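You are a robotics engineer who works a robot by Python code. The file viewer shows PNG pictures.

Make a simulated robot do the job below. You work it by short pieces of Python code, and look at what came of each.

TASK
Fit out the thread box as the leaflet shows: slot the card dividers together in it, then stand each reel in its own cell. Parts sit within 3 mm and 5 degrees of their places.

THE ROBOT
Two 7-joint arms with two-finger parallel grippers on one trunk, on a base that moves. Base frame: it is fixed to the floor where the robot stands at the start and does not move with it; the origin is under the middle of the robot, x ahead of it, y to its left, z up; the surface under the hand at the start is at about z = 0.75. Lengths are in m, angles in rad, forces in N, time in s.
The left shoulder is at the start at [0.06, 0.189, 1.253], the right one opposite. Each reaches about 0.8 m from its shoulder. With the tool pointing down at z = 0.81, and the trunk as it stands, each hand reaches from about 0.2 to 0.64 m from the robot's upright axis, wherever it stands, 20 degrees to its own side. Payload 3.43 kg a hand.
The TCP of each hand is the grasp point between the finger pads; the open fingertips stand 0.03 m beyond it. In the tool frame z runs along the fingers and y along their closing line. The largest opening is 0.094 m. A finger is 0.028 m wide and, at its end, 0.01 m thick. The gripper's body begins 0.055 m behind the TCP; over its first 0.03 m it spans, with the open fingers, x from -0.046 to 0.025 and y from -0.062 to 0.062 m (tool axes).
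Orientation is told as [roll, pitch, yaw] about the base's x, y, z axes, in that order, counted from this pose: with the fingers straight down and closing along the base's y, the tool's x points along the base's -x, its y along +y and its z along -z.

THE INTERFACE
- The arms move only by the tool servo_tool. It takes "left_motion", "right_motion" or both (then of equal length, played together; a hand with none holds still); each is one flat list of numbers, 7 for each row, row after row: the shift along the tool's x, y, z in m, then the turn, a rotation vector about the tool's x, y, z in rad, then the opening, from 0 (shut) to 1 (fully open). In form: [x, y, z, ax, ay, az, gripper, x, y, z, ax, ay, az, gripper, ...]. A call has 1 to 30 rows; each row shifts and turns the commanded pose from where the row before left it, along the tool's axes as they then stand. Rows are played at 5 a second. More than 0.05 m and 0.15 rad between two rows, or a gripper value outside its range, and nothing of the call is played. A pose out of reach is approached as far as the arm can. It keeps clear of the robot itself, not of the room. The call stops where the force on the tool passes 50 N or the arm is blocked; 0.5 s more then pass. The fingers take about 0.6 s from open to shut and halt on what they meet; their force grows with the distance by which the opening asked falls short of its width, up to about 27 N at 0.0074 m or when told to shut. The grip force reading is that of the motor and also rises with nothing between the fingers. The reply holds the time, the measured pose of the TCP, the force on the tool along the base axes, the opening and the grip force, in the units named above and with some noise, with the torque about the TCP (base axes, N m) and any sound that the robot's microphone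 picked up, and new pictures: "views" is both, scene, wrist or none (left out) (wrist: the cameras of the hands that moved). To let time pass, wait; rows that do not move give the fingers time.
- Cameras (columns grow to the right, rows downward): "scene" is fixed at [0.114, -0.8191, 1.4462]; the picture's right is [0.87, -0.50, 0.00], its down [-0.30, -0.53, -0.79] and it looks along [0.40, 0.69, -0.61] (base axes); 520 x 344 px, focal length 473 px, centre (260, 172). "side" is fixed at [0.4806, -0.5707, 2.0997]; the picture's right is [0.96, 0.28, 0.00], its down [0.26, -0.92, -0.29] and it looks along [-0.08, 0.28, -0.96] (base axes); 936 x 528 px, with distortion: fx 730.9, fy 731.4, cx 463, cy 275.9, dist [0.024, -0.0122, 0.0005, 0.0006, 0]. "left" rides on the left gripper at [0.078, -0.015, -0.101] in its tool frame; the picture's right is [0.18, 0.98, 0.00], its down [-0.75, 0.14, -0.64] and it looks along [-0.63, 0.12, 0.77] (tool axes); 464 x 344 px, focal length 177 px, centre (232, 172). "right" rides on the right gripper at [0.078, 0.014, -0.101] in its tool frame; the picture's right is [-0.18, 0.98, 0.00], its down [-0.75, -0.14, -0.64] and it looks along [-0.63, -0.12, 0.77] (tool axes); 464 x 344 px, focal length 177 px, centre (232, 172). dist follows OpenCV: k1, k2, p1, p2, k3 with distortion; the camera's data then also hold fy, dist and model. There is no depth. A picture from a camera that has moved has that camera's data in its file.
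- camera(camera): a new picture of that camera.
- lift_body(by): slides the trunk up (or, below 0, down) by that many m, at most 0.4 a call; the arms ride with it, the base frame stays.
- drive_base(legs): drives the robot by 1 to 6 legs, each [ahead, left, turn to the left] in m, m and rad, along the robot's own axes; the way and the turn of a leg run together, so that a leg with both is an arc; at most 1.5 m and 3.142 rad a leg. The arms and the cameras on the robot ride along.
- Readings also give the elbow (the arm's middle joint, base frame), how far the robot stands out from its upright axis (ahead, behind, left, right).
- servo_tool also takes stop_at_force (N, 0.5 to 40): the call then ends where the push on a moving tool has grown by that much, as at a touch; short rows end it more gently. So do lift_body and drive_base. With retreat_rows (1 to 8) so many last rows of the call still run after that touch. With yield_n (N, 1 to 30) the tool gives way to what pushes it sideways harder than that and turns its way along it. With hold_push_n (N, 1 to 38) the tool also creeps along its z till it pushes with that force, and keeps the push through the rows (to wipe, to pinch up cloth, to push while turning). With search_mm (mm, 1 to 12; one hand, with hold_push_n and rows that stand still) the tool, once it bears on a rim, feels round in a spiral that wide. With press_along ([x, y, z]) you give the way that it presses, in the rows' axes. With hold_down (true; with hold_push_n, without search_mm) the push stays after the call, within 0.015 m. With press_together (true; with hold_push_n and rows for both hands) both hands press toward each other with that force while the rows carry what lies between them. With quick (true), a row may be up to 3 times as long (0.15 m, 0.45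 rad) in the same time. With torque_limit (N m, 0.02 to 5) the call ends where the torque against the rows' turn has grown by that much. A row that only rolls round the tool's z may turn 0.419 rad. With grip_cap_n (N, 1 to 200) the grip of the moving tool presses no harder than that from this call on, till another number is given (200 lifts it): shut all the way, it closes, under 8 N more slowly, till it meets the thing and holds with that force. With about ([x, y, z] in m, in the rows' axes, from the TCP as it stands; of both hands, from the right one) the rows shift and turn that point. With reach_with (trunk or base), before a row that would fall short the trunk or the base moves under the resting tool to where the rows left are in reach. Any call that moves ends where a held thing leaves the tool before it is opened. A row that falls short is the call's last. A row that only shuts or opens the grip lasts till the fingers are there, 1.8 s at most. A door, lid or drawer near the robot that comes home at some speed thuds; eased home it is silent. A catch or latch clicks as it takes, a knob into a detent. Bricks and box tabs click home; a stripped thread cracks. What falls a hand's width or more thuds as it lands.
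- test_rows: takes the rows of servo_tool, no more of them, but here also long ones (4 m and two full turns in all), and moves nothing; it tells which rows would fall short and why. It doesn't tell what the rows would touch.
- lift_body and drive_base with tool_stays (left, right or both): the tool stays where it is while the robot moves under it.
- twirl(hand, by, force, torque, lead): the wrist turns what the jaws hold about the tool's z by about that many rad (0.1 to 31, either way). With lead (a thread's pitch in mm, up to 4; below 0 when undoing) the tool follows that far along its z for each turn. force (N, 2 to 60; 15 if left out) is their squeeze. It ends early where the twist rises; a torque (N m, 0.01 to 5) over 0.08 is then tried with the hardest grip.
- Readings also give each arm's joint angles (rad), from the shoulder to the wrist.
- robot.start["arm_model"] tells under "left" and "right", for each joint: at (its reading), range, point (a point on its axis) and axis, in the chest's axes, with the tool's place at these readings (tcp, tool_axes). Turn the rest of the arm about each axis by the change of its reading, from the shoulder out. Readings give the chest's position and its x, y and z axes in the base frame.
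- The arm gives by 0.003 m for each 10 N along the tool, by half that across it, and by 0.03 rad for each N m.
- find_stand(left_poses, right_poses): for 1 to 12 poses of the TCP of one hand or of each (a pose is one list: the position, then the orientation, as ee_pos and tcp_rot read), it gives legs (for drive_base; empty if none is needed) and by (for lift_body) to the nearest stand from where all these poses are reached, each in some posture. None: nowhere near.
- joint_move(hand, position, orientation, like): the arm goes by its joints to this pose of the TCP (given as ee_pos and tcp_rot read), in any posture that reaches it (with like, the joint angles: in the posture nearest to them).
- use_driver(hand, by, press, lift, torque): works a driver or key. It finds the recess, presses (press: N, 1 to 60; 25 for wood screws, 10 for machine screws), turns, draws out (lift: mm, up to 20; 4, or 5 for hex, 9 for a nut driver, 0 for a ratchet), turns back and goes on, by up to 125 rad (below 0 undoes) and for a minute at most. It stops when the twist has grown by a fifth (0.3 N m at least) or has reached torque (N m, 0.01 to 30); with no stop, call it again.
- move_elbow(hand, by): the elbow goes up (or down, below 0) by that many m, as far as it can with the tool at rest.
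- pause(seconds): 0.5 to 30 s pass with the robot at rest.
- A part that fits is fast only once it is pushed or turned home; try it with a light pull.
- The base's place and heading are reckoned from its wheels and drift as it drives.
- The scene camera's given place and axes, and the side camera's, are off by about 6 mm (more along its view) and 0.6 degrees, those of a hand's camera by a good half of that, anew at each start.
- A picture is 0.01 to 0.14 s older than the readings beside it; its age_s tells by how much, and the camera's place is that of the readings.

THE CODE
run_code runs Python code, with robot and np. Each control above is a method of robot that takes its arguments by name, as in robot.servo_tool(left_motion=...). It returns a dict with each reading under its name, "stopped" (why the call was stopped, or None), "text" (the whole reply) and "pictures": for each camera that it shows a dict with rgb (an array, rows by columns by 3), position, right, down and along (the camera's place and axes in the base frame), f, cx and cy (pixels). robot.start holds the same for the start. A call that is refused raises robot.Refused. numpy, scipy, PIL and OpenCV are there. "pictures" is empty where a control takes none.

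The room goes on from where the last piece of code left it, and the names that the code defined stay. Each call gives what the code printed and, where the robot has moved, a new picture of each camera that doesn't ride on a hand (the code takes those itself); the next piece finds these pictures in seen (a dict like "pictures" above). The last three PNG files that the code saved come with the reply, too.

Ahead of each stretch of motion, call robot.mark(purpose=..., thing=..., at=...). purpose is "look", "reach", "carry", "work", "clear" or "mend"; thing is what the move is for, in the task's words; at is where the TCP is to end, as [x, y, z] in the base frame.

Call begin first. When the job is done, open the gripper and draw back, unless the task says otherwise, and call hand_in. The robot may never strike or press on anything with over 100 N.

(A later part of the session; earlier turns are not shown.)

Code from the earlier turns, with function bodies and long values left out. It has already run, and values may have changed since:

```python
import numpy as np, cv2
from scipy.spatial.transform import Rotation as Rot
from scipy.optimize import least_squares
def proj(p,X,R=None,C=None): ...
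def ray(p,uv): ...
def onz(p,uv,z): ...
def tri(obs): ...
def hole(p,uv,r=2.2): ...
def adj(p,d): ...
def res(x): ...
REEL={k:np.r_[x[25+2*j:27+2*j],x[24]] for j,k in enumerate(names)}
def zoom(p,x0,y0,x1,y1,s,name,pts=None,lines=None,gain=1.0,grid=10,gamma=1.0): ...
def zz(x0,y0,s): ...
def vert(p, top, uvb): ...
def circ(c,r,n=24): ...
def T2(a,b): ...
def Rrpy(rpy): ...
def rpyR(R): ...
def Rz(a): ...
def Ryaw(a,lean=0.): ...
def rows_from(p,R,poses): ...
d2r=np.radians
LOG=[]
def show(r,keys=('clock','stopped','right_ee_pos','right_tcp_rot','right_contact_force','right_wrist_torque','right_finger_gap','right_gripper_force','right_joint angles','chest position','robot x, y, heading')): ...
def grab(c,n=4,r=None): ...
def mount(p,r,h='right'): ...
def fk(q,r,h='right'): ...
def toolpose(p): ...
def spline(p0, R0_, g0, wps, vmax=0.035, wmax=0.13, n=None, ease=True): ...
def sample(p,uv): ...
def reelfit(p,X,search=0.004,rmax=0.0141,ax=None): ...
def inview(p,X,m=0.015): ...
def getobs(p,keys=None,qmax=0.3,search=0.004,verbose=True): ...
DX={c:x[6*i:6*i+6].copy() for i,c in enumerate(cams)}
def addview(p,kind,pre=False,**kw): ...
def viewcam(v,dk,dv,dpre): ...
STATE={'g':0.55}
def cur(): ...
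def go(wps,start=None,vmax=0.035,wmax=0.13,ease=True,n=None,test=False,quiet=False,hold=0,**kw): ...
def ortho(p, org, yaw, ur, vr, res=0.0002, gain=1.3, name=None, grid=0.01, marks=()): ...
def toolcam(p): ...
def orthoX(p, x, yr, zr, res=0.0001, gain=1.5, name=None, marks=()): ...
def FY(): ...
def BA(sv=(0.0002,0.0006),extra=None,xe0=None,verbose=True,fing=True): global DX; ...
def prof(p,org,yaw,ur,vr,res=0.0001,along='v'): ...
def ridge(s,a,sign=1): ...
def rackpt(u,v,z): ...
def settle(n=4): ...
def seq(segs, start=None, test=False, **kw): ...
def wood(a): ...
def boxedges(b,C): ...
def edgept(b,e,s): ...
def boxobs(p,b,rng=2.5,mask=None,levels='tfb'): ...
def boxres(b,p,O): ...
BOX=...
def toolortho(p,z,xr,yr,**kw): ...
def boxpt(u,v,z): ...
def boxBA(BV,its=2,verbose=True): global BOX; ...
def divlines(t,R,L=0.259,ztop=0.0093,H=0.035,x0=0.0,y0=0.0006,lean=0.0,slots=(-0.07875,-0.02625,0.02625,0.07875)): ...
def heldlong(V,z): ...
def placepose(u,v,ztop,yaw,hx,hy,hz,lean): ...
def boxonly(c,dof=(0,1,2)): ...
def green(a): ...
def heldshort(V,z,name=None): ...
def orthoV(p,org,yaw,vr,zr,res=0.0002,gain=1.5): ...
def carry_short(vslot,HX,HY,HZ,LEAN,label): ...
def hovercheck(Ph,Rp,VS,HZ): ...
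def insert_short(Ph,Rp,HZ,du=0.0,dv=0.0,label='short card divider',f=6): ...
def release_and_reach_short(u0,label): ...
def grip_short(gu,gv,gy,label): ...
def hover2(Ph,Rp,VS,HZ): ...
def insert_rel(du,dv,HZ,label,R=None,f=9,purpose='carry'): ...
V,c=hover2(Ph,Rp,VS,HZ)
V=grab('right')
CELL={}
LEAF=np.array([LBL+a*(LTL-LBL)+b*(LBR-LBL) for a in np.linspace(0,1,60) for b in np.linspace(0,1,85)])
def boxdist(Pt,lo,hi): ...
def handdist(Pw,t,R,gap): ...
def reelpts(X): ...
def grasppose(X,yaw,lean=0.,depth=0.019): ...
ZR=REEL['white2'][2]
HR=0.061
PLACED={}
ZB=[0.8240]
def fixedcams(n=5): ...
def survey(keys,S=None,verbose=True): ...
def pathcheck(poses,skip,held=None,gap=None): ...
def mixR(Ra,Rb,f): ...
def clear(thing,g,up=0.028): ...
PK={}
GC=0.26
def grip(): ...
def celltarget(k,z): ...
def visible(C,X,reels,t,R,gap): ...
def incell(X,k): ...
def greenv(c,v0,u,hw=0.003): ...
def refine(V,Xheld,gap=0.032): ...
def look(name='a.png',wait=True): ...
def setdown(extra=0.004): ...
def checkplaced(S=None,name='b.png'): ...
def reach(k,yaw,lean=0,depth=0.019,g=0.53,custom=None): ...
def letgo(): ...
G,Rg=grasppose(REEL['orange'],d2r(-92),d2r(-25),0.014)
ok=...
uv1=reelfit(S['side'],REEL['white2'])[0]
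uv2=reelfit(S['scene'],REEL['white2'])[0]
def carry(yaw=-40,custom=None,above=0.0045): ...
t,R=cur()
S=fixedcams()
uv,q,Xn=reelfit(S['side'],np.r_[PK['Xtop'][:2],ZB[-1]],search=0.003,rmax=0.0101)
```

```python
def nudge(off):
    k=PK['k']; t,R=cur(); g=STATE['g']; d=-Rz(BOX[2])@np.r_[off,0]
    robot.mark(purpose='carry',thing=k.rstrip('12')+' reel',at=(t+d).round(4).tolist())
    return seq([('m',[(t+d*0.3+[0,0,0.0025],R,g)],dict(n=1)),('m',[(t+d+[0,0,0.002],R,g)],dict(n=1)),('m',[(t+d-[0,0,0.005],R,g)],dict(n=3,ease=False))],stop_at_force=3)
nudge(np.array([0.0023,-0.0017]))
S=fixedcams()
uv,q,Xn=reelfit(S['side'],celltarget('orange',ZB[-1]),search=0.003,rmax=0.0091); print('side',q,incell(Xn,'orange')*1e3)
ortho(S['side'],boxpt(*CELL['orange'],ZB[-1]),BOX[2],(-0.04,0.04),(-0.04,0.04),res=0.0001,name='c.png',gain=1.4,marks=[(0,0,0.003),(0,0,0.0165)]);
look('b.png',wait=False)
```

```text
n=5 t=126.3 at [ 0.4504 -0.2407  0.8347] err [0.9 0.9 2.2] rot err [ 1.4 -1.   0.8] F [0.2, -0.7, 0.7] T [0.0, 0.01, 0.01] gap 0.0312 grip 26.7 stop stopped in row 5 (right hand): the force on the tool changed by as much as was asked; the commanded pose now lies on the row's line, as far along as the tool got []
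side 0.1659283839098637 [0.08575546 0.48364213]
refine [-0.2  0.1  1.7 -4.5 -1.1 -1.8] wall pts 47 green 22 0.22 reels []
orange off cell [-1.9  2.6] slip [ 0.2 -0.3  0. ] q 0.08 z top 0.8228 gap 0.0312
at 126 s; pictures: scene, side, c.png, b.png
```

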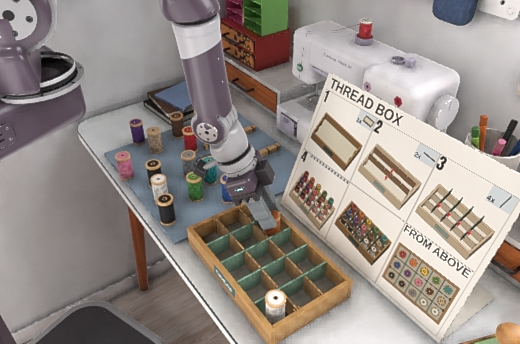

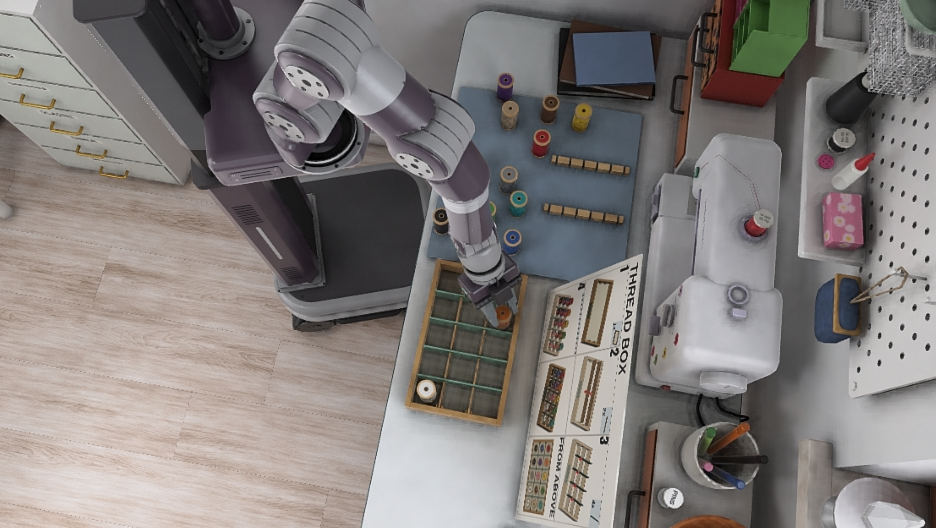

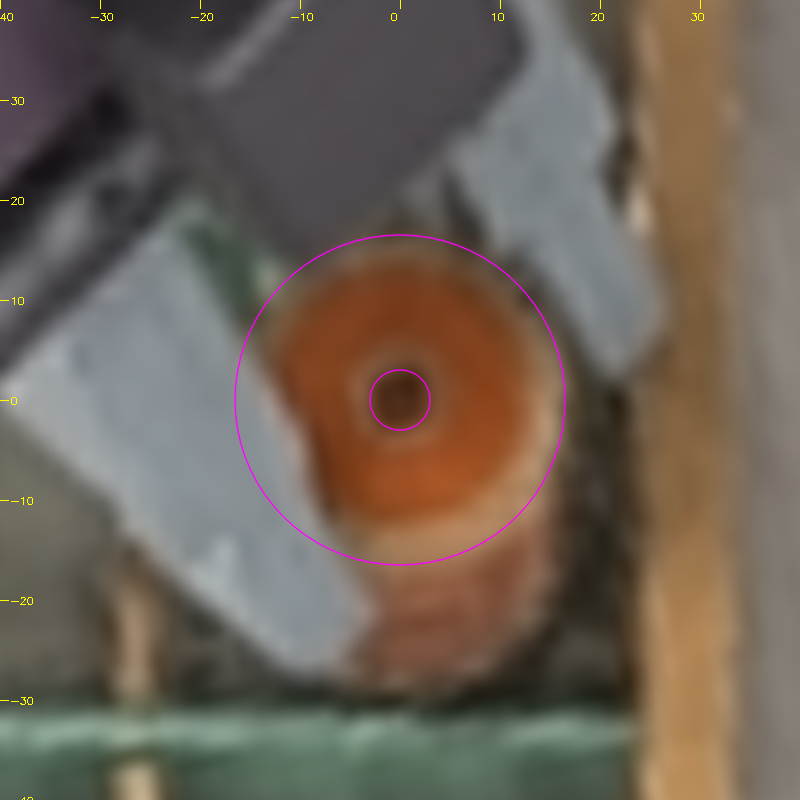

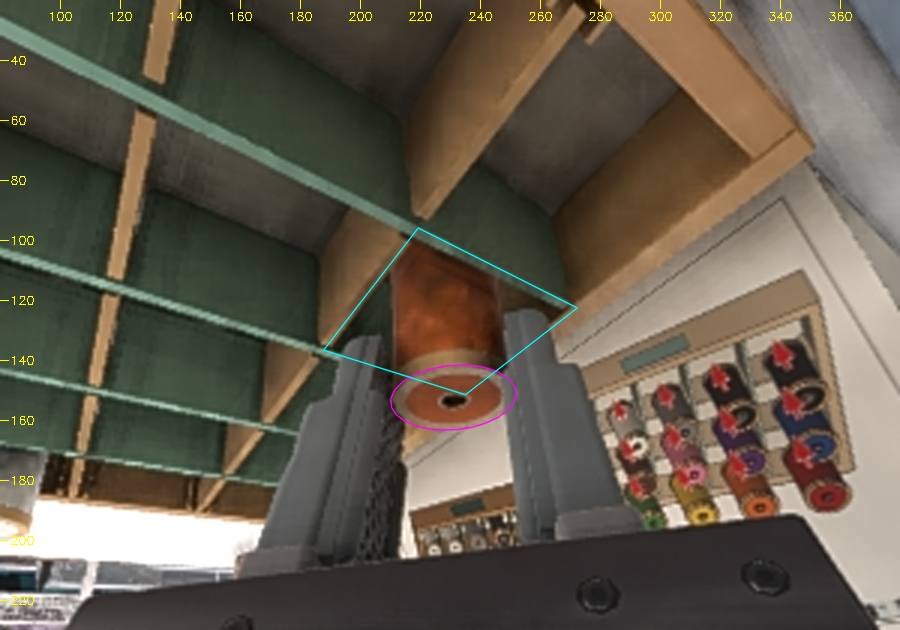

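```python
PK['Xtop']=Xn
letgo()
S=checkplaced(); survey(['teal','green','grey','white1','black1','black2','blue'],S)
t,R=cur(); G,Rg=grasppose(REEL['teal'],d2r(-25)); H=G+[0,0,0.031]
def testw(w,**kw):
    ps=spline(t,R,STATE['g'],w,**kw); print(len(ps),robot.test_rows(right_motion=rows_from(t,R,ps))['text'])
testw([(t+[-0.005,0.02,0.02],mixR(R,Rg,0.08),.44),(np.r_[((t+H)/2)[:2],0.892],mixR(R,Rg,0.6),.5),(H+[0,-0.018,0.02],mixR(R,Rg,0.97),.52),(H,Rg,.52)],vmax=0.042)
print(LOG[-1]['text'])
```

```text
n=3 t=127.6 at [ 0.4495 -0.2393  0.8625] err [-0.9  1.4  1.8] rot err [0.8 1.9 8.2] F [0.4, 0.1, -0.7] T [0.01, 0.01, 0.05] gap 0.0412 grip 0.0 stop None []
placed: white2 [-0.6 -1.4]; orange [0.2 0.2]
survey {'teal': [('si', 0.1)], 'green': [('sc', 0.2)], 'grey': [('si', 0.2), ('sc', 0.5)], 'white1': [('sc', 0.2)], 'black1': [('sc', 0.3)], 'black2': [('sc', 0.2)], 'blue': [('si', 0.2)]}
7 every row is in reach
clock: 127.6
left_ee_pos: [0.1799, 0.2858, 1.1003]
left_tcp_rot: [0.0, 0.003, 0.344]
left_contact_force: [-0.2, 0.6, -0.3]
left_wrist_torque: [0.0, -0.01, 0.03]
left_finger_gap: 0.0941
left_gripper_force: 0.0
left_joint angles: [-0.045, 0.098, 0.257, 2.447, 0.0, 0.342, -0.063]
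left_elbow: [0.0671, 0.236, 1.5503]
right_ee_pos: [0.4499, -0.2406, 0.8638]
right_tcp_rot: [0.005, -0.437, -0.692]
right_contact_force: [0.4, 0.1, -0.7]
right_wrist_torque: [0.01, 0.01, 0.05]
right_finger_gap: 0.0412
right_gripper_force: 0.0
right_joint angles: [0.621, 0.319, 1.623, 1.094, -2.492, 0.351, 3.002]
right_elbow: [0.3194, -0.1768, 1.318]
right joints allow a turn about the tool's z of: [0.0, -6.283]
trunk travel left (down, up): [-0.824, 0.166]
robot x, y, heading: [0.001, -0.0047, 0.455]
stands out: [0.342, 0.261, 0.263, 0.448]
chest position: [0.0014, -0.0003, 1.2549]
chest axes: [[0.8995, 0.437, -0.0006], [-0.437, 0.8995, 0.0004], [0.0007, -0.0001, 1.0]]
at 128 s; pictures: scene, side, b.png
```

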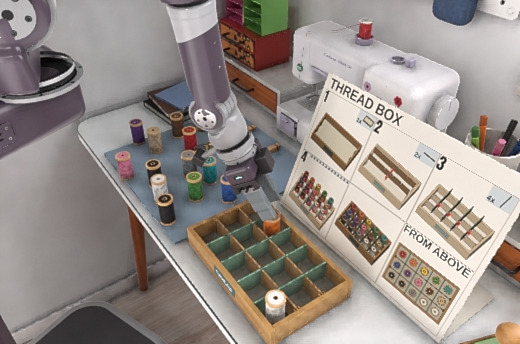

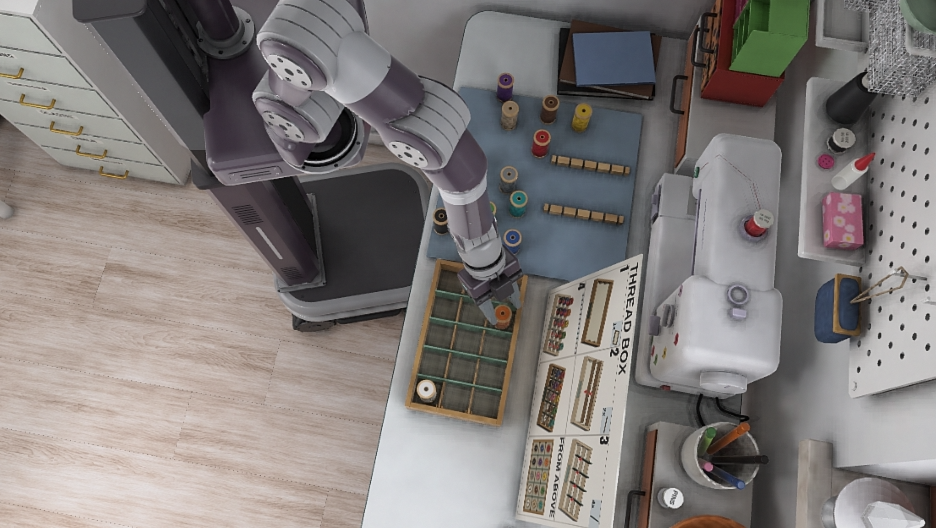

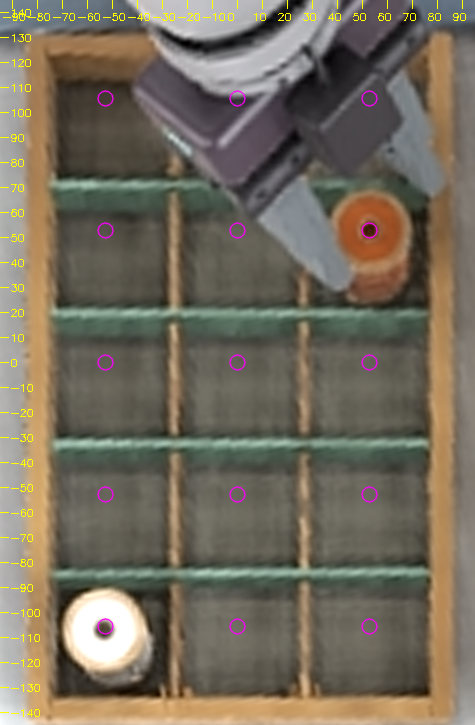

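```python
ok=reach('teal',-25,g=0.51,custom=[((0.443,-0.15,0.900),0.55),((G[0]+0.002,G[1]-0.022,0.888),0.97)])
print(ok)
S=checkplaced()
```

```text
clearance mm: hand-reels 14 hand-leaflet 81 held-reels 999
n=7 t=129.5 at [ 0.4315 -0.0258  0.8617] err [ 1.8 -2.6  0.2] rot err [-4.9 -1.4 -2.4] F [0.1, -0.5, -0.7] T [-0.01, 0.03, 0.02] gap 0.0484 grip 0.1 stop None []
teal seen at [ 0.3 -0.2  0. ] q 0.03 joints [0.066, 0.855, 0.621, 1.665, -1.682, 0.005, 2.508]
True
placed: white2 [-0.6 -1.4]; orange [0.2 0.2]
at 129 s; pictures: scene, side, a.png, b.png
```

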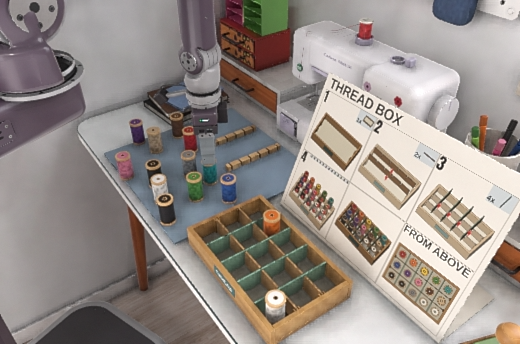

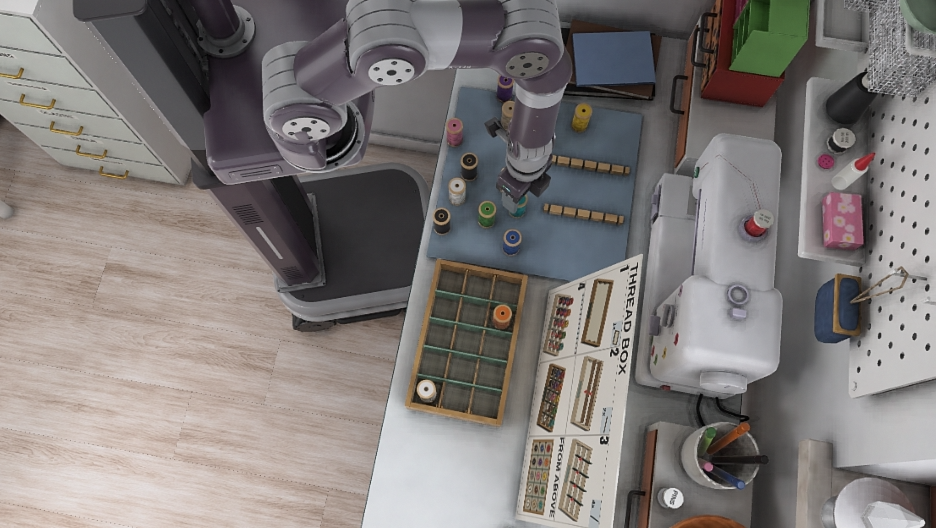

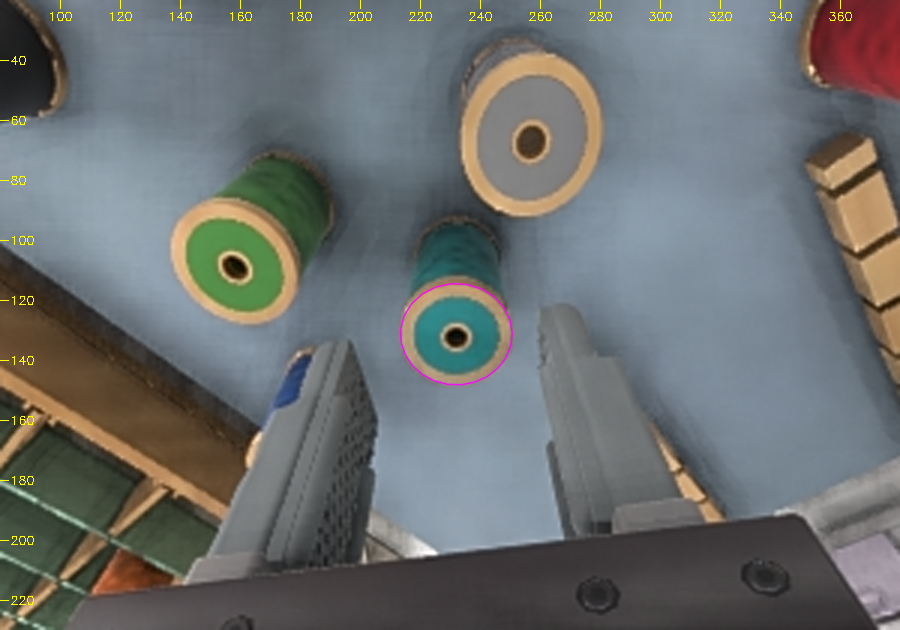

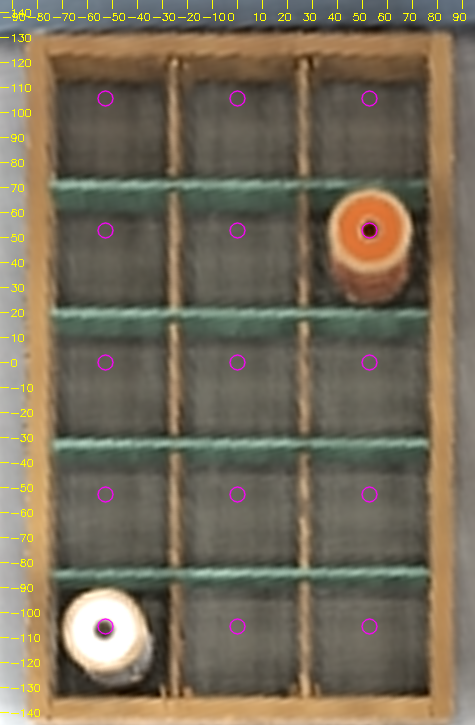

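```python
def grip():
    k=PK['k']; G,Rg=grasppose(PK['X'],d2r(PK['yaw']),d2r(PK['lean']),PK['depth'])
    robot.mark(purpose='reach',thing=k.rstrip('12')+' reel',at=G.round(4).tolist())
    r=seq([('m',[(G,Rg,PK['g']-0.04)],dict(n=3,ease=False)),('h',1),('g',GC)])
    V=grab('right',3); t,R=toolpose(V); c,t2,R2=refine(V,PK['X'])
    uv,q,Xn=reelfit(c,np.r_[PK['X'][:2],ZR],search=0.003,rmax=0.0131)
    PK['held']=R2.T@(Xn-t2); PK['Rrel']=Rz(-rpyR(R2)[2])@R2
    print('held',(PK['held']*1e3).round(1),'q',round(q,2),'moved',((Xn-REEL[k])*1e3).round(1),'tilt',(rpyR(R2)[:2]*1e3).round(1))
    zoom(c,150,60,310,200,5,'a.png',grid=20,gain=1.15,lines=circ(Xn,0.0165))
    return q<0.25 and 0.027<r['right_finger_gap']<0.035 and abs(PK['held'][0])<0.005
def carry(yaw=-40,custom=None,above=0.0045,split=False):
    k=PK['k']; t,R=cur(); Rp=Rz(d2r(yaw))@PK['Rrel']; P0=celltarget(k,ZB[-1])-Rp@PK['held']
    d=P0-t; d[2]=0; L=np.linalg.norm(d); e=d/L; zc=t[2]+0.090; g=STATE['g']
    mid=[(np.r_[(t+e*min(0.025,L*.2))[:2],zc-0.005],mixR(R,Rp,0.1),g),(np.r_[(t+d/2)[:2],zc],mixR(R,Rp,0.55),g),(np.r_[(P0-e*min(0.022,L*.2))[:2],zc-0.004],mixR(R,Rp,0.97),g)]
    if custom:
        y0=rpyR(R)[2]; mid=[(np.r_[p_,zc+dz_],Rz(y0+(d2r(yaw)-y0)*f_)@PK['Rrel'],g) for p_,dz_,f_ in custom]
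    w=[(t+[0,0,0.03],R,g),(t+[0,0,0.062],R,g)]+mid+[(P0+[0,0,0.062],Rp,g),(P0+[0,0,0.035],Rp,g),(P0+[0,0,above],Rp,g)]
    ps=[(t,R,g)]+spline(t,R,g,w,vmax=0.038)
    pathcheck(ps,skip=(k,),held=PK['held'],gap=0.032)
    dl=min(np.linalg.norm(LEAF-(p_+R_@PK['held']-[0,0,dz_]),axis=1).min() for p_,R_,_ in ps for dz_ in(0,.03,.06))-0.0165; assert dl>0.012,dl
    robot.mark(purpose='carry',thing=k.rstrip('12')+' reel',at=P0.round(4).tolist())
    if split:
        r=seq([('m',w[:-2],dict(vmax=0.036))],test=True); print('joints',r['right_joint angles'])
        t,R=cur(); assert np.linalg.norm(t-w[-3][0])<0.006 and Rot.from_matrix(R@Rp.T).magnitude()<0.03
        r=seq([('m',w[-2:],dict(vmax=0.028))],test=True)
    else: r=seq([('m',w,dict(vmax=0.038))],test=True)
    print('joints',r['right_joint angles'])
    return look()
assert grip()
print(carry(split=True))
```

```text
n=5 t=131.6 at [ 0.4293 -0.0218  0.83  ] err [-0.8  1.6 -0.4] rot err [-0.6  4.5 -2.2] F [-0.4, 0.3, -0.8] T [0.02, -0.01, 0.02] gap 0.0313 grip 27.1 stop None []
refine [ 0.4 -0.7 -0.  -2.6 -1.3 -2.5] wall pts 17 green 16 0.13 reels ['grey', 'green']
held [ 0.1  0.2 10.5] q 0.14 moved [-0.1  0.8  0. ] tilt [-4.3  1.6]
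clearance mm: hand-reels 15 hand-leaflet 72 held-reels 19
n=14 t=136.6 at [ 0.468  -0.3489  0.9155] err [-4.6 57.3 21. ] rot err [ 18.2 -40.8 -20.7] F [-1.1, 0.0, -1.5] T [0.02, 0.02, -0.01] gap 0.0313 grip 26.9 stop stopped in row 14 (right hand): the arm was blocked; the commanded pose is now the measured one []
joints [1.026, 1.271, -0.229, 1.944, -2.88, -0.134, 3.03]
Traceback (most recent call last):
  File "code63", line 31, in <module>
    print(carry(split=True))
          ~~~~~^^^^^^^^^^^^
  File "code63", line 25, in carry
    t,R=cur(); assert np.linalg.norm(t-w[-3][0])<0.006 and Rot.from_matrix(R@Rp.T).magnitude()<0.03
                      ^^^^^^^^^^^^^^^^^^^^^^^^^^^^^^^^^^^^^^^^^^^^^^^^^^^^^^^^^^^^^^^^^^^^^^^^^^^^^
AssertionError
at 137 s; pictures: scene, side, a.png
```

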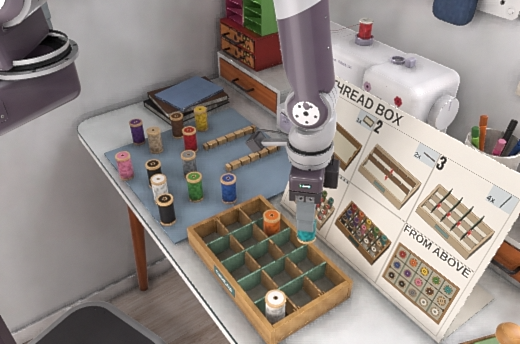

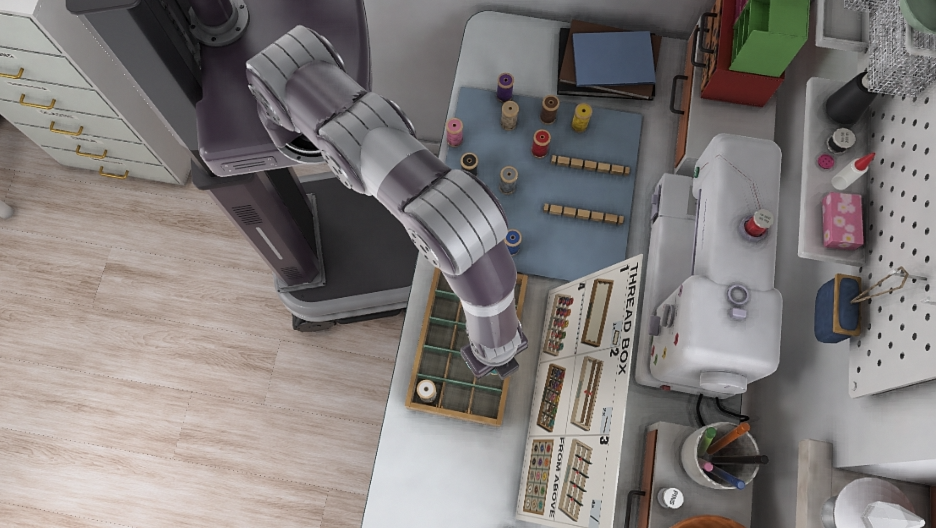

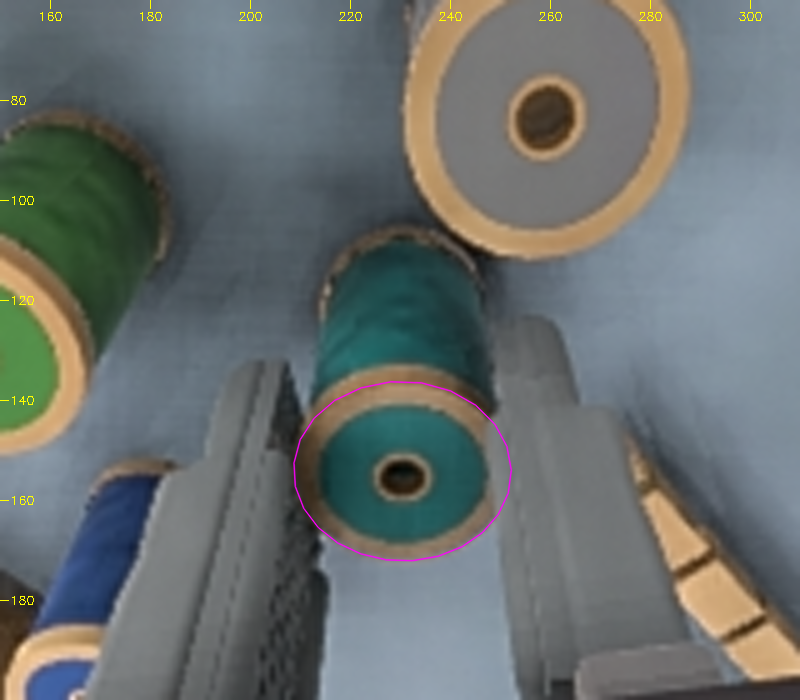

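```python
rl=LOG[-1]; print(rl['text'][:0]); show(rl)
k='teal'; Rp=Rz(d2r(-40))@PK['Rrel']; P0=celltarget(k,ZB[-1])-Rp@PK['held']; Tg=P0+[0,0,0.095]
q0=np.array(rl['right_joint angles'])
def ik(T,R,like):
    def f(q):
        p_,R_=fk(q,rl); return np.r_[(p_-T)*1e3,Rot.from_matrix(R_@R.T).as_rotvec()*300,(q-like)*0.5]
    return least_squares(f,like).x
like=np.array([1.1,0.75,0.6,1.45,0,0.35,0.05]); q1=ik(Tg,Rp,like); print(q1.round(3),fk(q1,rl)[0],Tg)
for f in np.linspace(0,1,9):
    p_,R_=fk(q0+(q1-q0)*f,rl); bot=p_+R_@(PK['held']+[0,0,HR])
    print(round(f,2),p_.round(3),np.degrees(rpyR(R_)).round(0),'reel bottom',bot.round(3),'leaflet',round(handdist(LEAF,p_,R_,0.032),3))
```

```text
clock 136.6
  stopped stopped in row 14 (right hand): the arm was blocked; the commanded pose is now the measured one
  right_ee_pos [0.4677, -0.349, 0.9147]
  right_tcp_rot [0.039, -0.017, -0.721]
  right_contact_force [-1.1, 0.0, -1.5]
  right_wrist_torque [0.02, 0.02, -0.01]
  right_finger_gap 0.0313
  right_gripper_force 26.9
  right_joint angles [1.026, 1.271, -0.229, 1.944, -2.88, -0.134, 3.03]
  chest position [0.0026, -0.0008, 1.2852]
  robot x, y, heading [0.001, -0.0047, 0.455]
[ 1.113  0.912  0.537  1.288 -0.013  0.407  0.049] [ 0.47267854 -0.40616178  0.92751666] [ 0.4726788  -0.406162    0.92751647]
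0.0 [ 0.467 -0.349  0.916] [  2.  -1. -41.] reel bottom [ 0.47  -0.347  0.844] leaflet 0.101
0.12 [ 0.49  -0.368  0.919] [  3.  -7. -41.] reel bottom [ 0.5   -0.371  0.848] leaflet 0.081
0.25 [ 0.504 -0.393  0.923] [  2. -12. -41.] reel bottom [ 0.517 -0.401  0.853] leaflet 0.072
0.38 [ 0.506 -0.417  0.927] [ -2. -15. -41.] reel bottom [ 0.519 -0.431  0.858] leaflet 0.074
0.5 [ 0.499 -0.435  0.93 ] [ -6. -16. -41.] reel bottom [ 0.509 -0.453  0.862] leaflet 0.084
0.62 [ 0.487 -0.444  0.931] [ -9. -13. -41.] reel bottom [ 0.492 -0.463  0.862] leaflet 0.097
0.75 [ 0.475 -0.441  0.929] [-10.  -9. -41.] reel bottom [ 0.475 -0.456  0.86 ] leaflet 0.106
0.88 [ 0.468 -0.427  0.928] [ -7.  -4. -41.] reel bottom [ 0.467 -0.436  0.857] leaflet 0.109
1.0 [ 0.473 -0.406  0.928] [ -0.   0. -40.] reel bottom [ 0.472 -0.406  0.856] leaflet 0.107
at 137 s; pictures: none, as the robot has not moved
```

```python
robot.mark(purpose='mend',thing='teal reel',at=Tg.round(4).tolist())
r=robot.joint_move(hand='right',position=Tg.tolist(),orientation=rpyR(Rp).tolist(),like=q1.tolist()); LOG.append(r); show(r)
V=grab('right',3); t,R=toolpose(V); c=adj(V,DX['right']); X0=t+R@PK['held']; uv,q,Xn=reelfit(c,X0,search=0.002,rmax=0.0131); print('slip',(Xn-X0)*1e3,q)
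zoom(c,80,20,380,230,3,'a.png',grid=20,gain=1.15,lines=circ(Xn,0.0165)+circ(Xn-[0,0,0.058],0.0165))
```

```text
Traceback (most recent call last):
  File "code65", line 3, in <module>
    r=robot.joint_move(hand='right',position=Tg.tolist(),orientation=rpyR(Rp).tolist(),like=q1.tolist()); LOG.append(r); show(r)
Refused: it found no way there; nothing moved
at 137 s; pictures: scene, side
```

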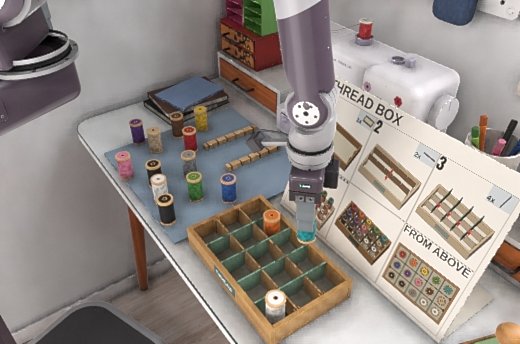

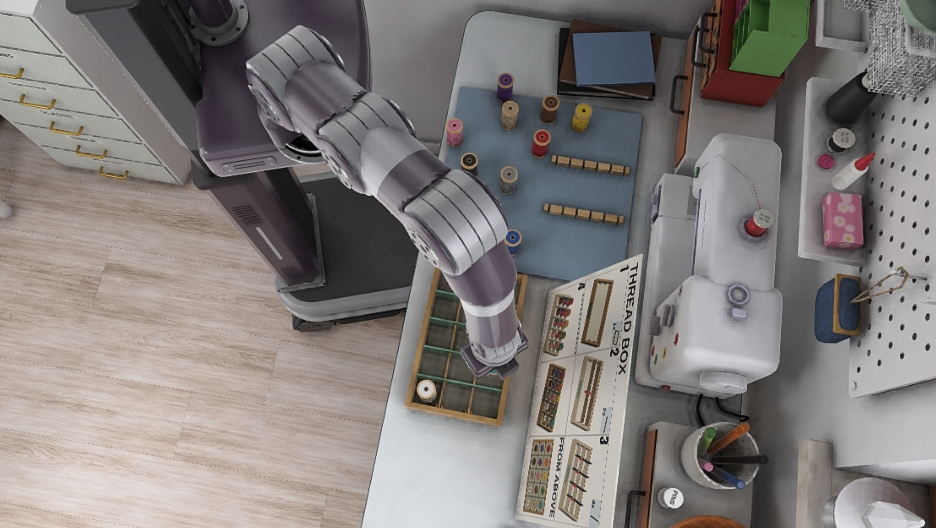

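```python
t,R=cur()
for nm,w in {'to cell':[(Tg,Rp,GC)],'yaw+10':[(t,Rz(0.17)@R,GC)],'in 3cm':[(t+[-0.025,0.015,0.005],Rz(0.15)@R,GC)],'to cell yaw5':[(Tg,Rz(d2r(5))@PK['Rrel'],GC)]}.items():
    ps=spline(t,R,GC,w); print(nm,len(ps),robot.test_rows(right_motion=rows_from(t,R,ps))['text'])
print(rl['text'])
```

```text
to cell 3 right hand would fall short: row 1, 2, 3 (row 1: joint 5, 7 at its end (1 is at the shoulder); short by 0.019 m and 0.017 rad; another posture of the arm reaches the last pose; with reach_with the robot looks for a place from which the rows are in reach)
yaw+10 2 every row is in reach
in 3cm 2 every row is in reach
to cell yaw5 8 right hand would fall short: row 1, 2, 3, 4, 5, 6, 7 (row 1: joint 5, 7 at its end (1 is at the shoulder); short by 0.005 m and 0.052 rad; another posture of the arm reaches the last pose; with reach_with the robot looks for a place from which the rows are in reach)
clock: 136.6
left_ee_pos: [0.1803, 0.2849, 1.1008]
left_tcp_rot: [0.0, 0.003, 0.344]
left_contact_force: [-0.1, -0.1, -0.6]
left_wrist_torque: [0.02, 0.04, 0.01]
left_finger_gap: 0.0941
left_gripper_force: 0.1
left_joint angles: [-0.044, -0.148, 0.803, 2.136, 0.002, 0.351, -0.065]
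left_elbow: [0.0655, 0.2355, 1.5503]
right_ee_pos: [0.4677, -0.349, 0.9147]
right_tcp_rot: [0.039, -0.017, -0.721]
right_contact_force: [-1.1, 0.0, -1.5]
right_wrist_torque: [0.02, 0.02, -0.01]
right_finger_gap: 0.0313
right_gripper_force: 26.9
right_joint angles: [1.026, 1.271, -0.229, 1.944, -2.88, -0.134, 3.03]
right_elbow: [0.3923, -0.3097, 1.3833]
right joints allow a turn about the tool's z of: [0.0, -5.934]
trunk travel left (down, up): [-0.858, 0.132]
robot x, y, heading: [0.001, -0.0047, 0.455]
stands out: [0.334, 0.261, 0.263, 0.566]
chest position: [0.0026, -0.0008, 1.2852]
chest axes: [[0.8995, 0.437, -0.0008], [-0.437, 0.8995, 0.0013], [0.0012, -0.0008, 1.0]]
stops so far: 1
stopped in row 14 (right hand): the arm was blocked; the commanded pose is now the measured one
at 137 s; pictures: scene, side
```

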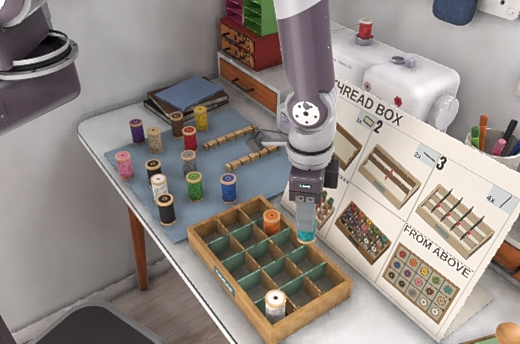

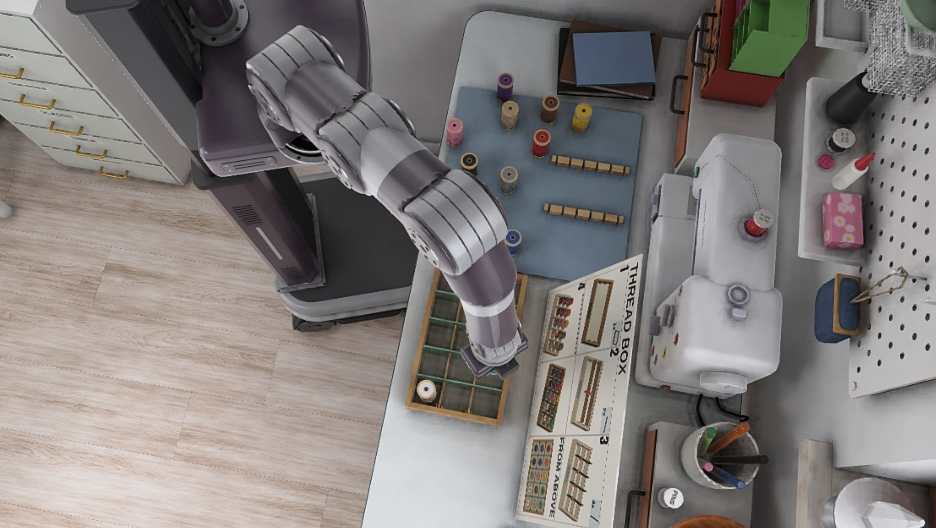

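```python
t,R=cur()
robot.mark(purpose='mend',thing='teal reel',at=Tg.round(4).tolist())
r=seq([('m',[(t+[-0.03,0.012,0.04],Rz(0.2)@R,GC)],dict(n=3,ease=False))],test=True); rl=r; print(r['right_joint angles'],r['chest position'])
q0=np.array(rl['right_joint angles']); Tg=P0+[0,0,0.115]
q1=ik(Tg,Rp,np.array([1.1,0.8,0.5,1.45,0,0.35,0.05])); print(q1.round(3))
for f in np.linspace(0,1,5):
    p_,R_=fk(q0+(q1-q0)*f,rl); bot=p_+R_@(PK['held']+[0,0,HR])
    print(round(f,2),p_.round(3),np.degrees(rpyR(R_)).round(0),'reel bottom',bot.round(3),'leaflet',round(handdist(LEAF,p_,R_,0.032),3))
    assert bot[2]>0.85 and handdist(LEAF,p_,R_,0.032)>0.04
try:
    r=robot.joint_move(hand='right',position=Tg.tolist(),orientation=rpyR(Rp).tolist(),like=q1.tolist()); LOG.append(r); show(r)
except robot.Refused as e: print('refused',e)
V=grab('right',3); t,R=toolpose(V); c=adj(V,DX['right']); X0=t+R@PK['held']; uv,q,Xn=reelfit(c,X0,search=0.002,rmax=0.0131); print('slip',(Xn-X0)*1e3,q)
zoom(c,80,20,380,230,3,'a.png',grid=20,gain=1.15,lines=circ(Xn,0.0165)+circ(Xn-[0,0,0.058],0.0165))
```

```text
n=3 t=137.7 at [ 0.4375 -0.3349  0.9564] err [-0.5  2.   0.9] rot err [-1.2 -6.1  2.2] F [-0.2, -0.5, -0.5] T [-0.02, 0.04, -0.01] gap 0.0313 grip 27.1 stop None []
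[1.044, 1.091, -0.208, 2.147, -2.737, -0.099, 2.663] [0.0015, -0.0009, 1.2782]
[ 1.111  0.868  0.467  1.382 -0.012  0.427  0.05 ]
0.0 [ 0.435 -0.335  0.956] [  2.  -1. -30.] reel bottom [ 0.438 -0.334  0.885] leaflet 0.147
0.25 [ 0.474 -0.387  0.957] [ -2. -12. -32.] reel bottom [ 0.485 -0.396  0.887] leaflet 0.114
0.5 [ 0.475 -0.43   0.958] [ -9. -13. -35.] reel bottom [ 0.482 -0.448  0.89 ] leaflet 0.117
0.75 [ 0.462 -0.436  0.953] [-10.  -7. -39.] reel bottom [ 0.461 -0.451  0.883] leaflet 0.125
1.0 [ 0.473 -0.406  0.948] [ -0.   0. -40.] reel bottom [ 0.472 -0.406  0.876] leaflet 0.114
refused it found no way there; nothing moved
slip [ 0.06560964 -0.02699167  0.        ] 0.06766250007122084
at 138 s; pictures: scene, side, a.png
```

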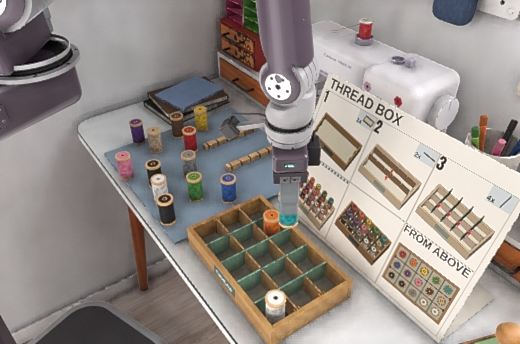

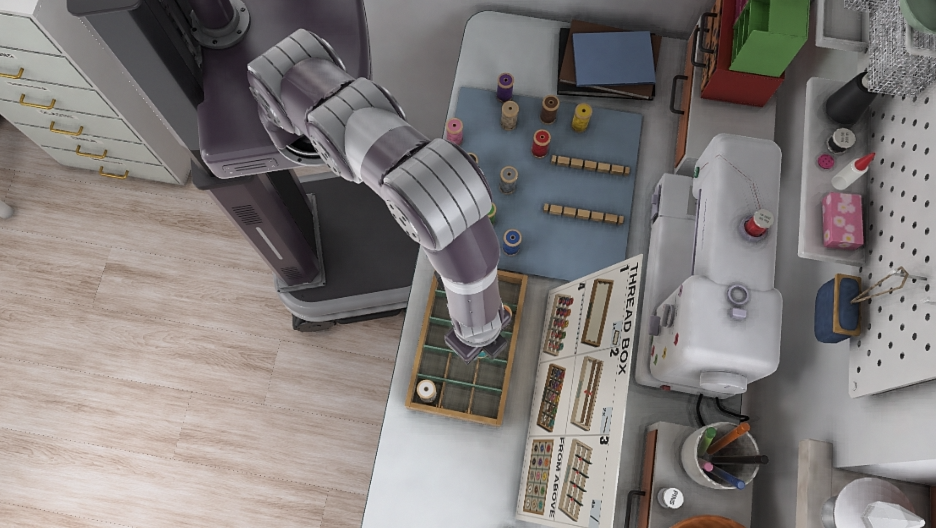

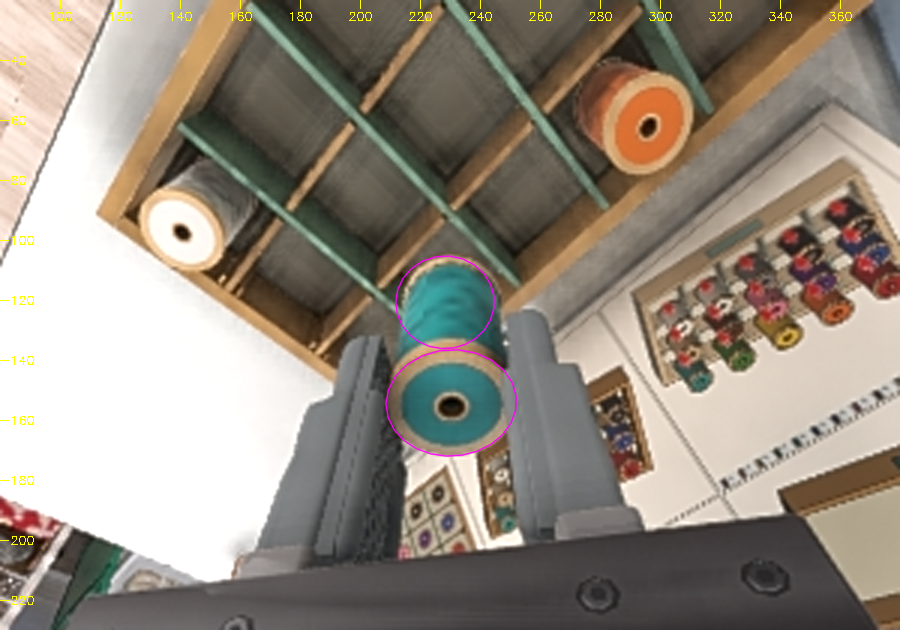

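```python
t,R=cur(); rl=LOG[-1]; q0=np.array(rl['right_joint angles']); done=False
for Tg_,like in [(np.array([0.455,-0.37,0.975]),[1.08,0.95,0.1,1.85,0,0.25,0.05]),(np.array([0.44,-0.35,1.00]),[1.05,0.9,0.0,2.0,0,0.2,0.05]),(t,[1.044,1.09,-0.2,2.14,0,0.1,0.05])]:
    q1=ik(Tg_,Rp,np.array(like)); okk=True
    for f in np.linspace(0,1,9):
        p_,R_=fk(q0+(q1-q0)*f,rl); bot=p_+R_@(PK['held']+[0,0,HR]); okk&=bot[2]>0.86 and handdist(LEAF,p_,R_,0.032)>0.05
    print(Tg_,q1.round(2),okk)
    if not okk: continue
    try:
        r=robot.joint_move(hand='right',position=[float(v) for v in Tg_],orientation=[float(v) for v in rpyR(Rp)],like=[float(v) for v in q1]); LOG.append(r); show(r); done=True; break
    except robot.Refused as e: print('refused',e)
```

```text
[ 0.455 -0.37   0.975] [ 1.07  0.93  0.08  1.84 -0.02  0.29  0.1 ] True
refused it found no way there; nothing moved
[ 0.44 -0.35  1.  ] [ 1.04  0.87 -0.01  2.02 -0.02  0.26  0.12] True
refused it found no way there; nothing moved
[ 0.43753091 -0.33492433  0.95637214] [ 1.01  1.1  -0.21  2.12 -0.03  0.14  0.17] True
refused it found no way there; nothing moved
at 138 s; pictures: scene, side
```

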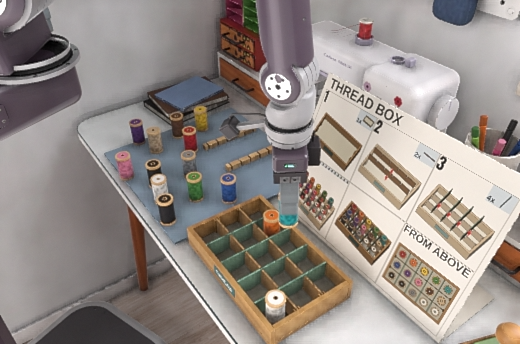

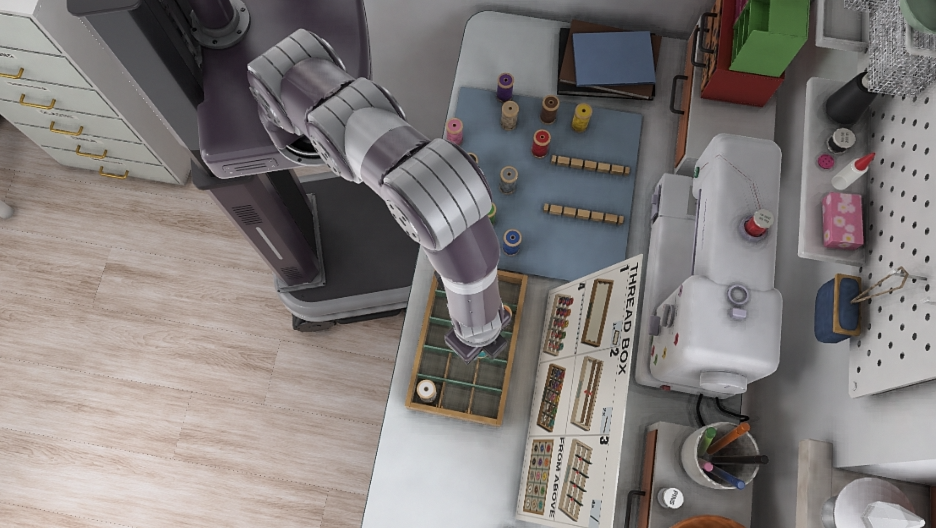

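```python
t,R=cur(); rl=LOG[-1]; q0=np.array(rl['right_joint angles'])
p00,R00=fk(q0,rl); off=t-p00
def ik56(T,yaw,j5,j6,like):
    def full(z): return np.r_[z[:4],j5,j6,z[4]]
    def f(z):
        p_,R_=fk(full(z),rl); return np.r_[(p_+off-T)*1e3,(rpyR(R_)[2]-yaw)*300,(z[:4]-like[:4])*1.0]
    return full(least_squares(f,like[[0,1,2,3,6]]).x)
q=q0.copy(); cone=[]
J5s=np.linspace(-2.74,0,10)[1:]; J6s=[-0.16,-0.21,-0.24,-0.25,-0.25,-0.25,-0.25,-0.25,-0.25]
for i,(j5,j6) in enumerate(zip(J5s,J6s)):
    f=(i+1)/9; T=t+(np.array([0.43,-0.35,0.95])-t)*f
    q=ik56(T,d2r(-30-10*f),j5,j6,q); p_,R_=fk(q,rl); cone.append((T,R_,GC))
    print(q.round(2),np.degrees(rpyR(R_)).round(1),(T+R_@(PK['held']+[0,0,HR])).round(3),round(handdist(LEAF,T,R_,0.032),3))
rows=rows_from(t,R,cone); rw=np.array(rows).reshape(-1,7); print(np.linalg.norm(rw[:,3:6],axis=1).round(3))
print(robot.test_rows(right_motion=rows)['text'])
Rc=cone[-1][1]; back=spline(cone[-1][0],Rc,GC,[(P0+[0,0,0.085],Rp,GC),(P0+[0,0,0.005],Rp,GC)],wmax=0.08)
print(robot.test_rows(right_motion=rows_from(t,R,cone+back))['text'])
```

```text
[ 1.09  1.1  -0.21  2.13 -2.44 -0.16  2.35] [  6.   -0.5 -31.1] [ 0.441 -0.33   0.885] 0.144
[ 1.13  1.11 -0.21  2.13 -2.13 -0.21  2.02] [ 10.1  -1.3 -32.2] [ 0.444 -0.328  0.885] 0.144
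[ 1.17  1.11 -0.2   2.15 -1.83 -0.24  1.69] [ 13.   -3.3 -33.3] [ 0.447 -0.328  0.885] 0.144
[ 1.19  1.1  -0.19  2.17 -1.52 -0.25  1.38] [ 13.7  -5.8 -34.4] [ 0.45  -0.331  0.884] 0.144
[ 1.18  1.1  -0.18  2.2  -1.22 -0.25  1.1 ] [ 12.7  -7.9 -35.6] [ 0.45  -0.336  0.884] 0.144
[ 1.17  1.09 -0.17  2.22 -0.91 -0.25  0.82] [ 10.7  -9.7 -36.7] [ 0.45  -0.341  0.883] 0.145
[ 1.14  1.08 -0.16  2.24 -0.61 -0.25  0.57] [  7.9 -11.  -37.8] [ 0.448 -0.347  0.882] 0.145
[ 1.11  1.08 -0.16  2.25 -0.3  -0.25  0.32] [  4.6 -11.8 -38.9] [ 0.446 -0.353  0.881] 0.145
[ 1.07  1.08 -0.16  2.25  0.   -0.25  0.08] [  1.  -12.3 -40. ] [ 0.443 -0.359  0.88 ] 0.146
[0.072 0.076 0.064 0.048 0.047 0.053 0.06  0.066 0.069]
every row is in reach
every row is in reach
at 138 s; pictures: scene, side
```

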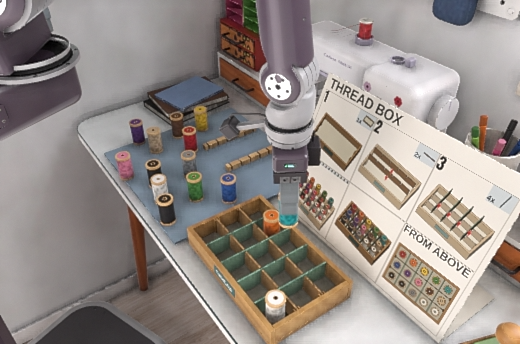

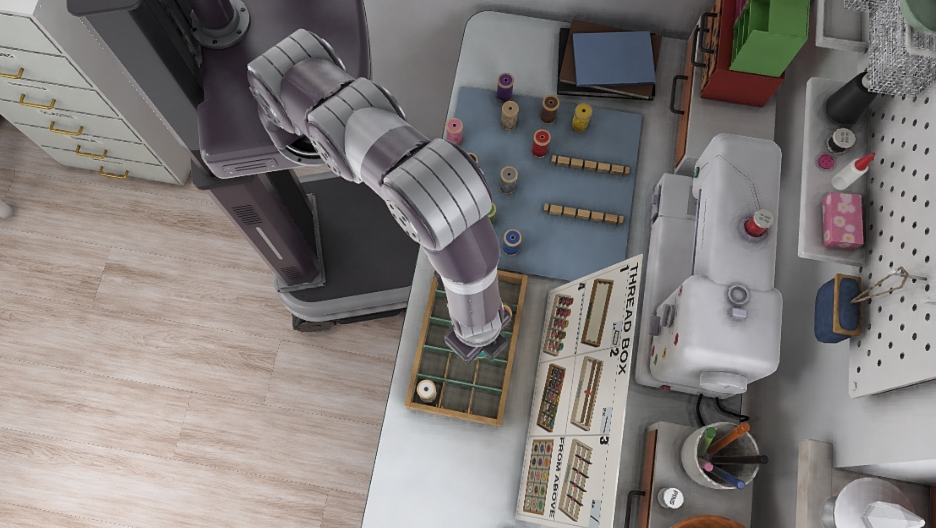

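```python
q=q0.copy(); cone=[]
J6s=[-0.17,-0.24,-0.29,-0.32,-0.34,-0.36,-0.37,-0.37,-0.37]
for i,(j5,j6) in enumerate(zip(J5s,J6s)):
    f=(i+1)/9; T=t+(np.array([0.43,-0.35,0.945])-t)*f
    q=ik56(T,d2r(-30-10*f),j5,j6,q); p_,R_=fk(q,rl); cone.append((T,R_,GC))
rows=rows_from(t,R,cone); print(np.degrees(rpyR(cone[-1][1])))
assert 'every row' in robot.test_rows(right_motion=rows)['text']
robot.mark(purpose='mend',thing='teal reel',at=cone[-1][0].round(4).tolist())
r=robot.servo_tool(right_motion=rows); LOG.append(r); show(r)
```

```text
[  1.32732393 -15.86894086 -39.99999999]
  clock 139.9
  stopped None
  right_ee_pos [0.4292, -0.3508, 0.945]
  right_tcp_rot [0.021, -0.276, -0.702]
  right_contact_force [-0.1, 0.0, -0.1]
  right_wrist_torque [0.0, 0.0, 0.05]
  right_finger_gap 0.0313
  right_gripper_force 26.8
  right_joint angles [1.066, 0.97, 0.098, 2.15, 0.009, -0.358, 0.077]
  chest position [0.002, -0.0007, 1.2782]
  robot x, y, heading [0.001, -0.0047, 0.455]
at 140 s; pictures: scene, side
```

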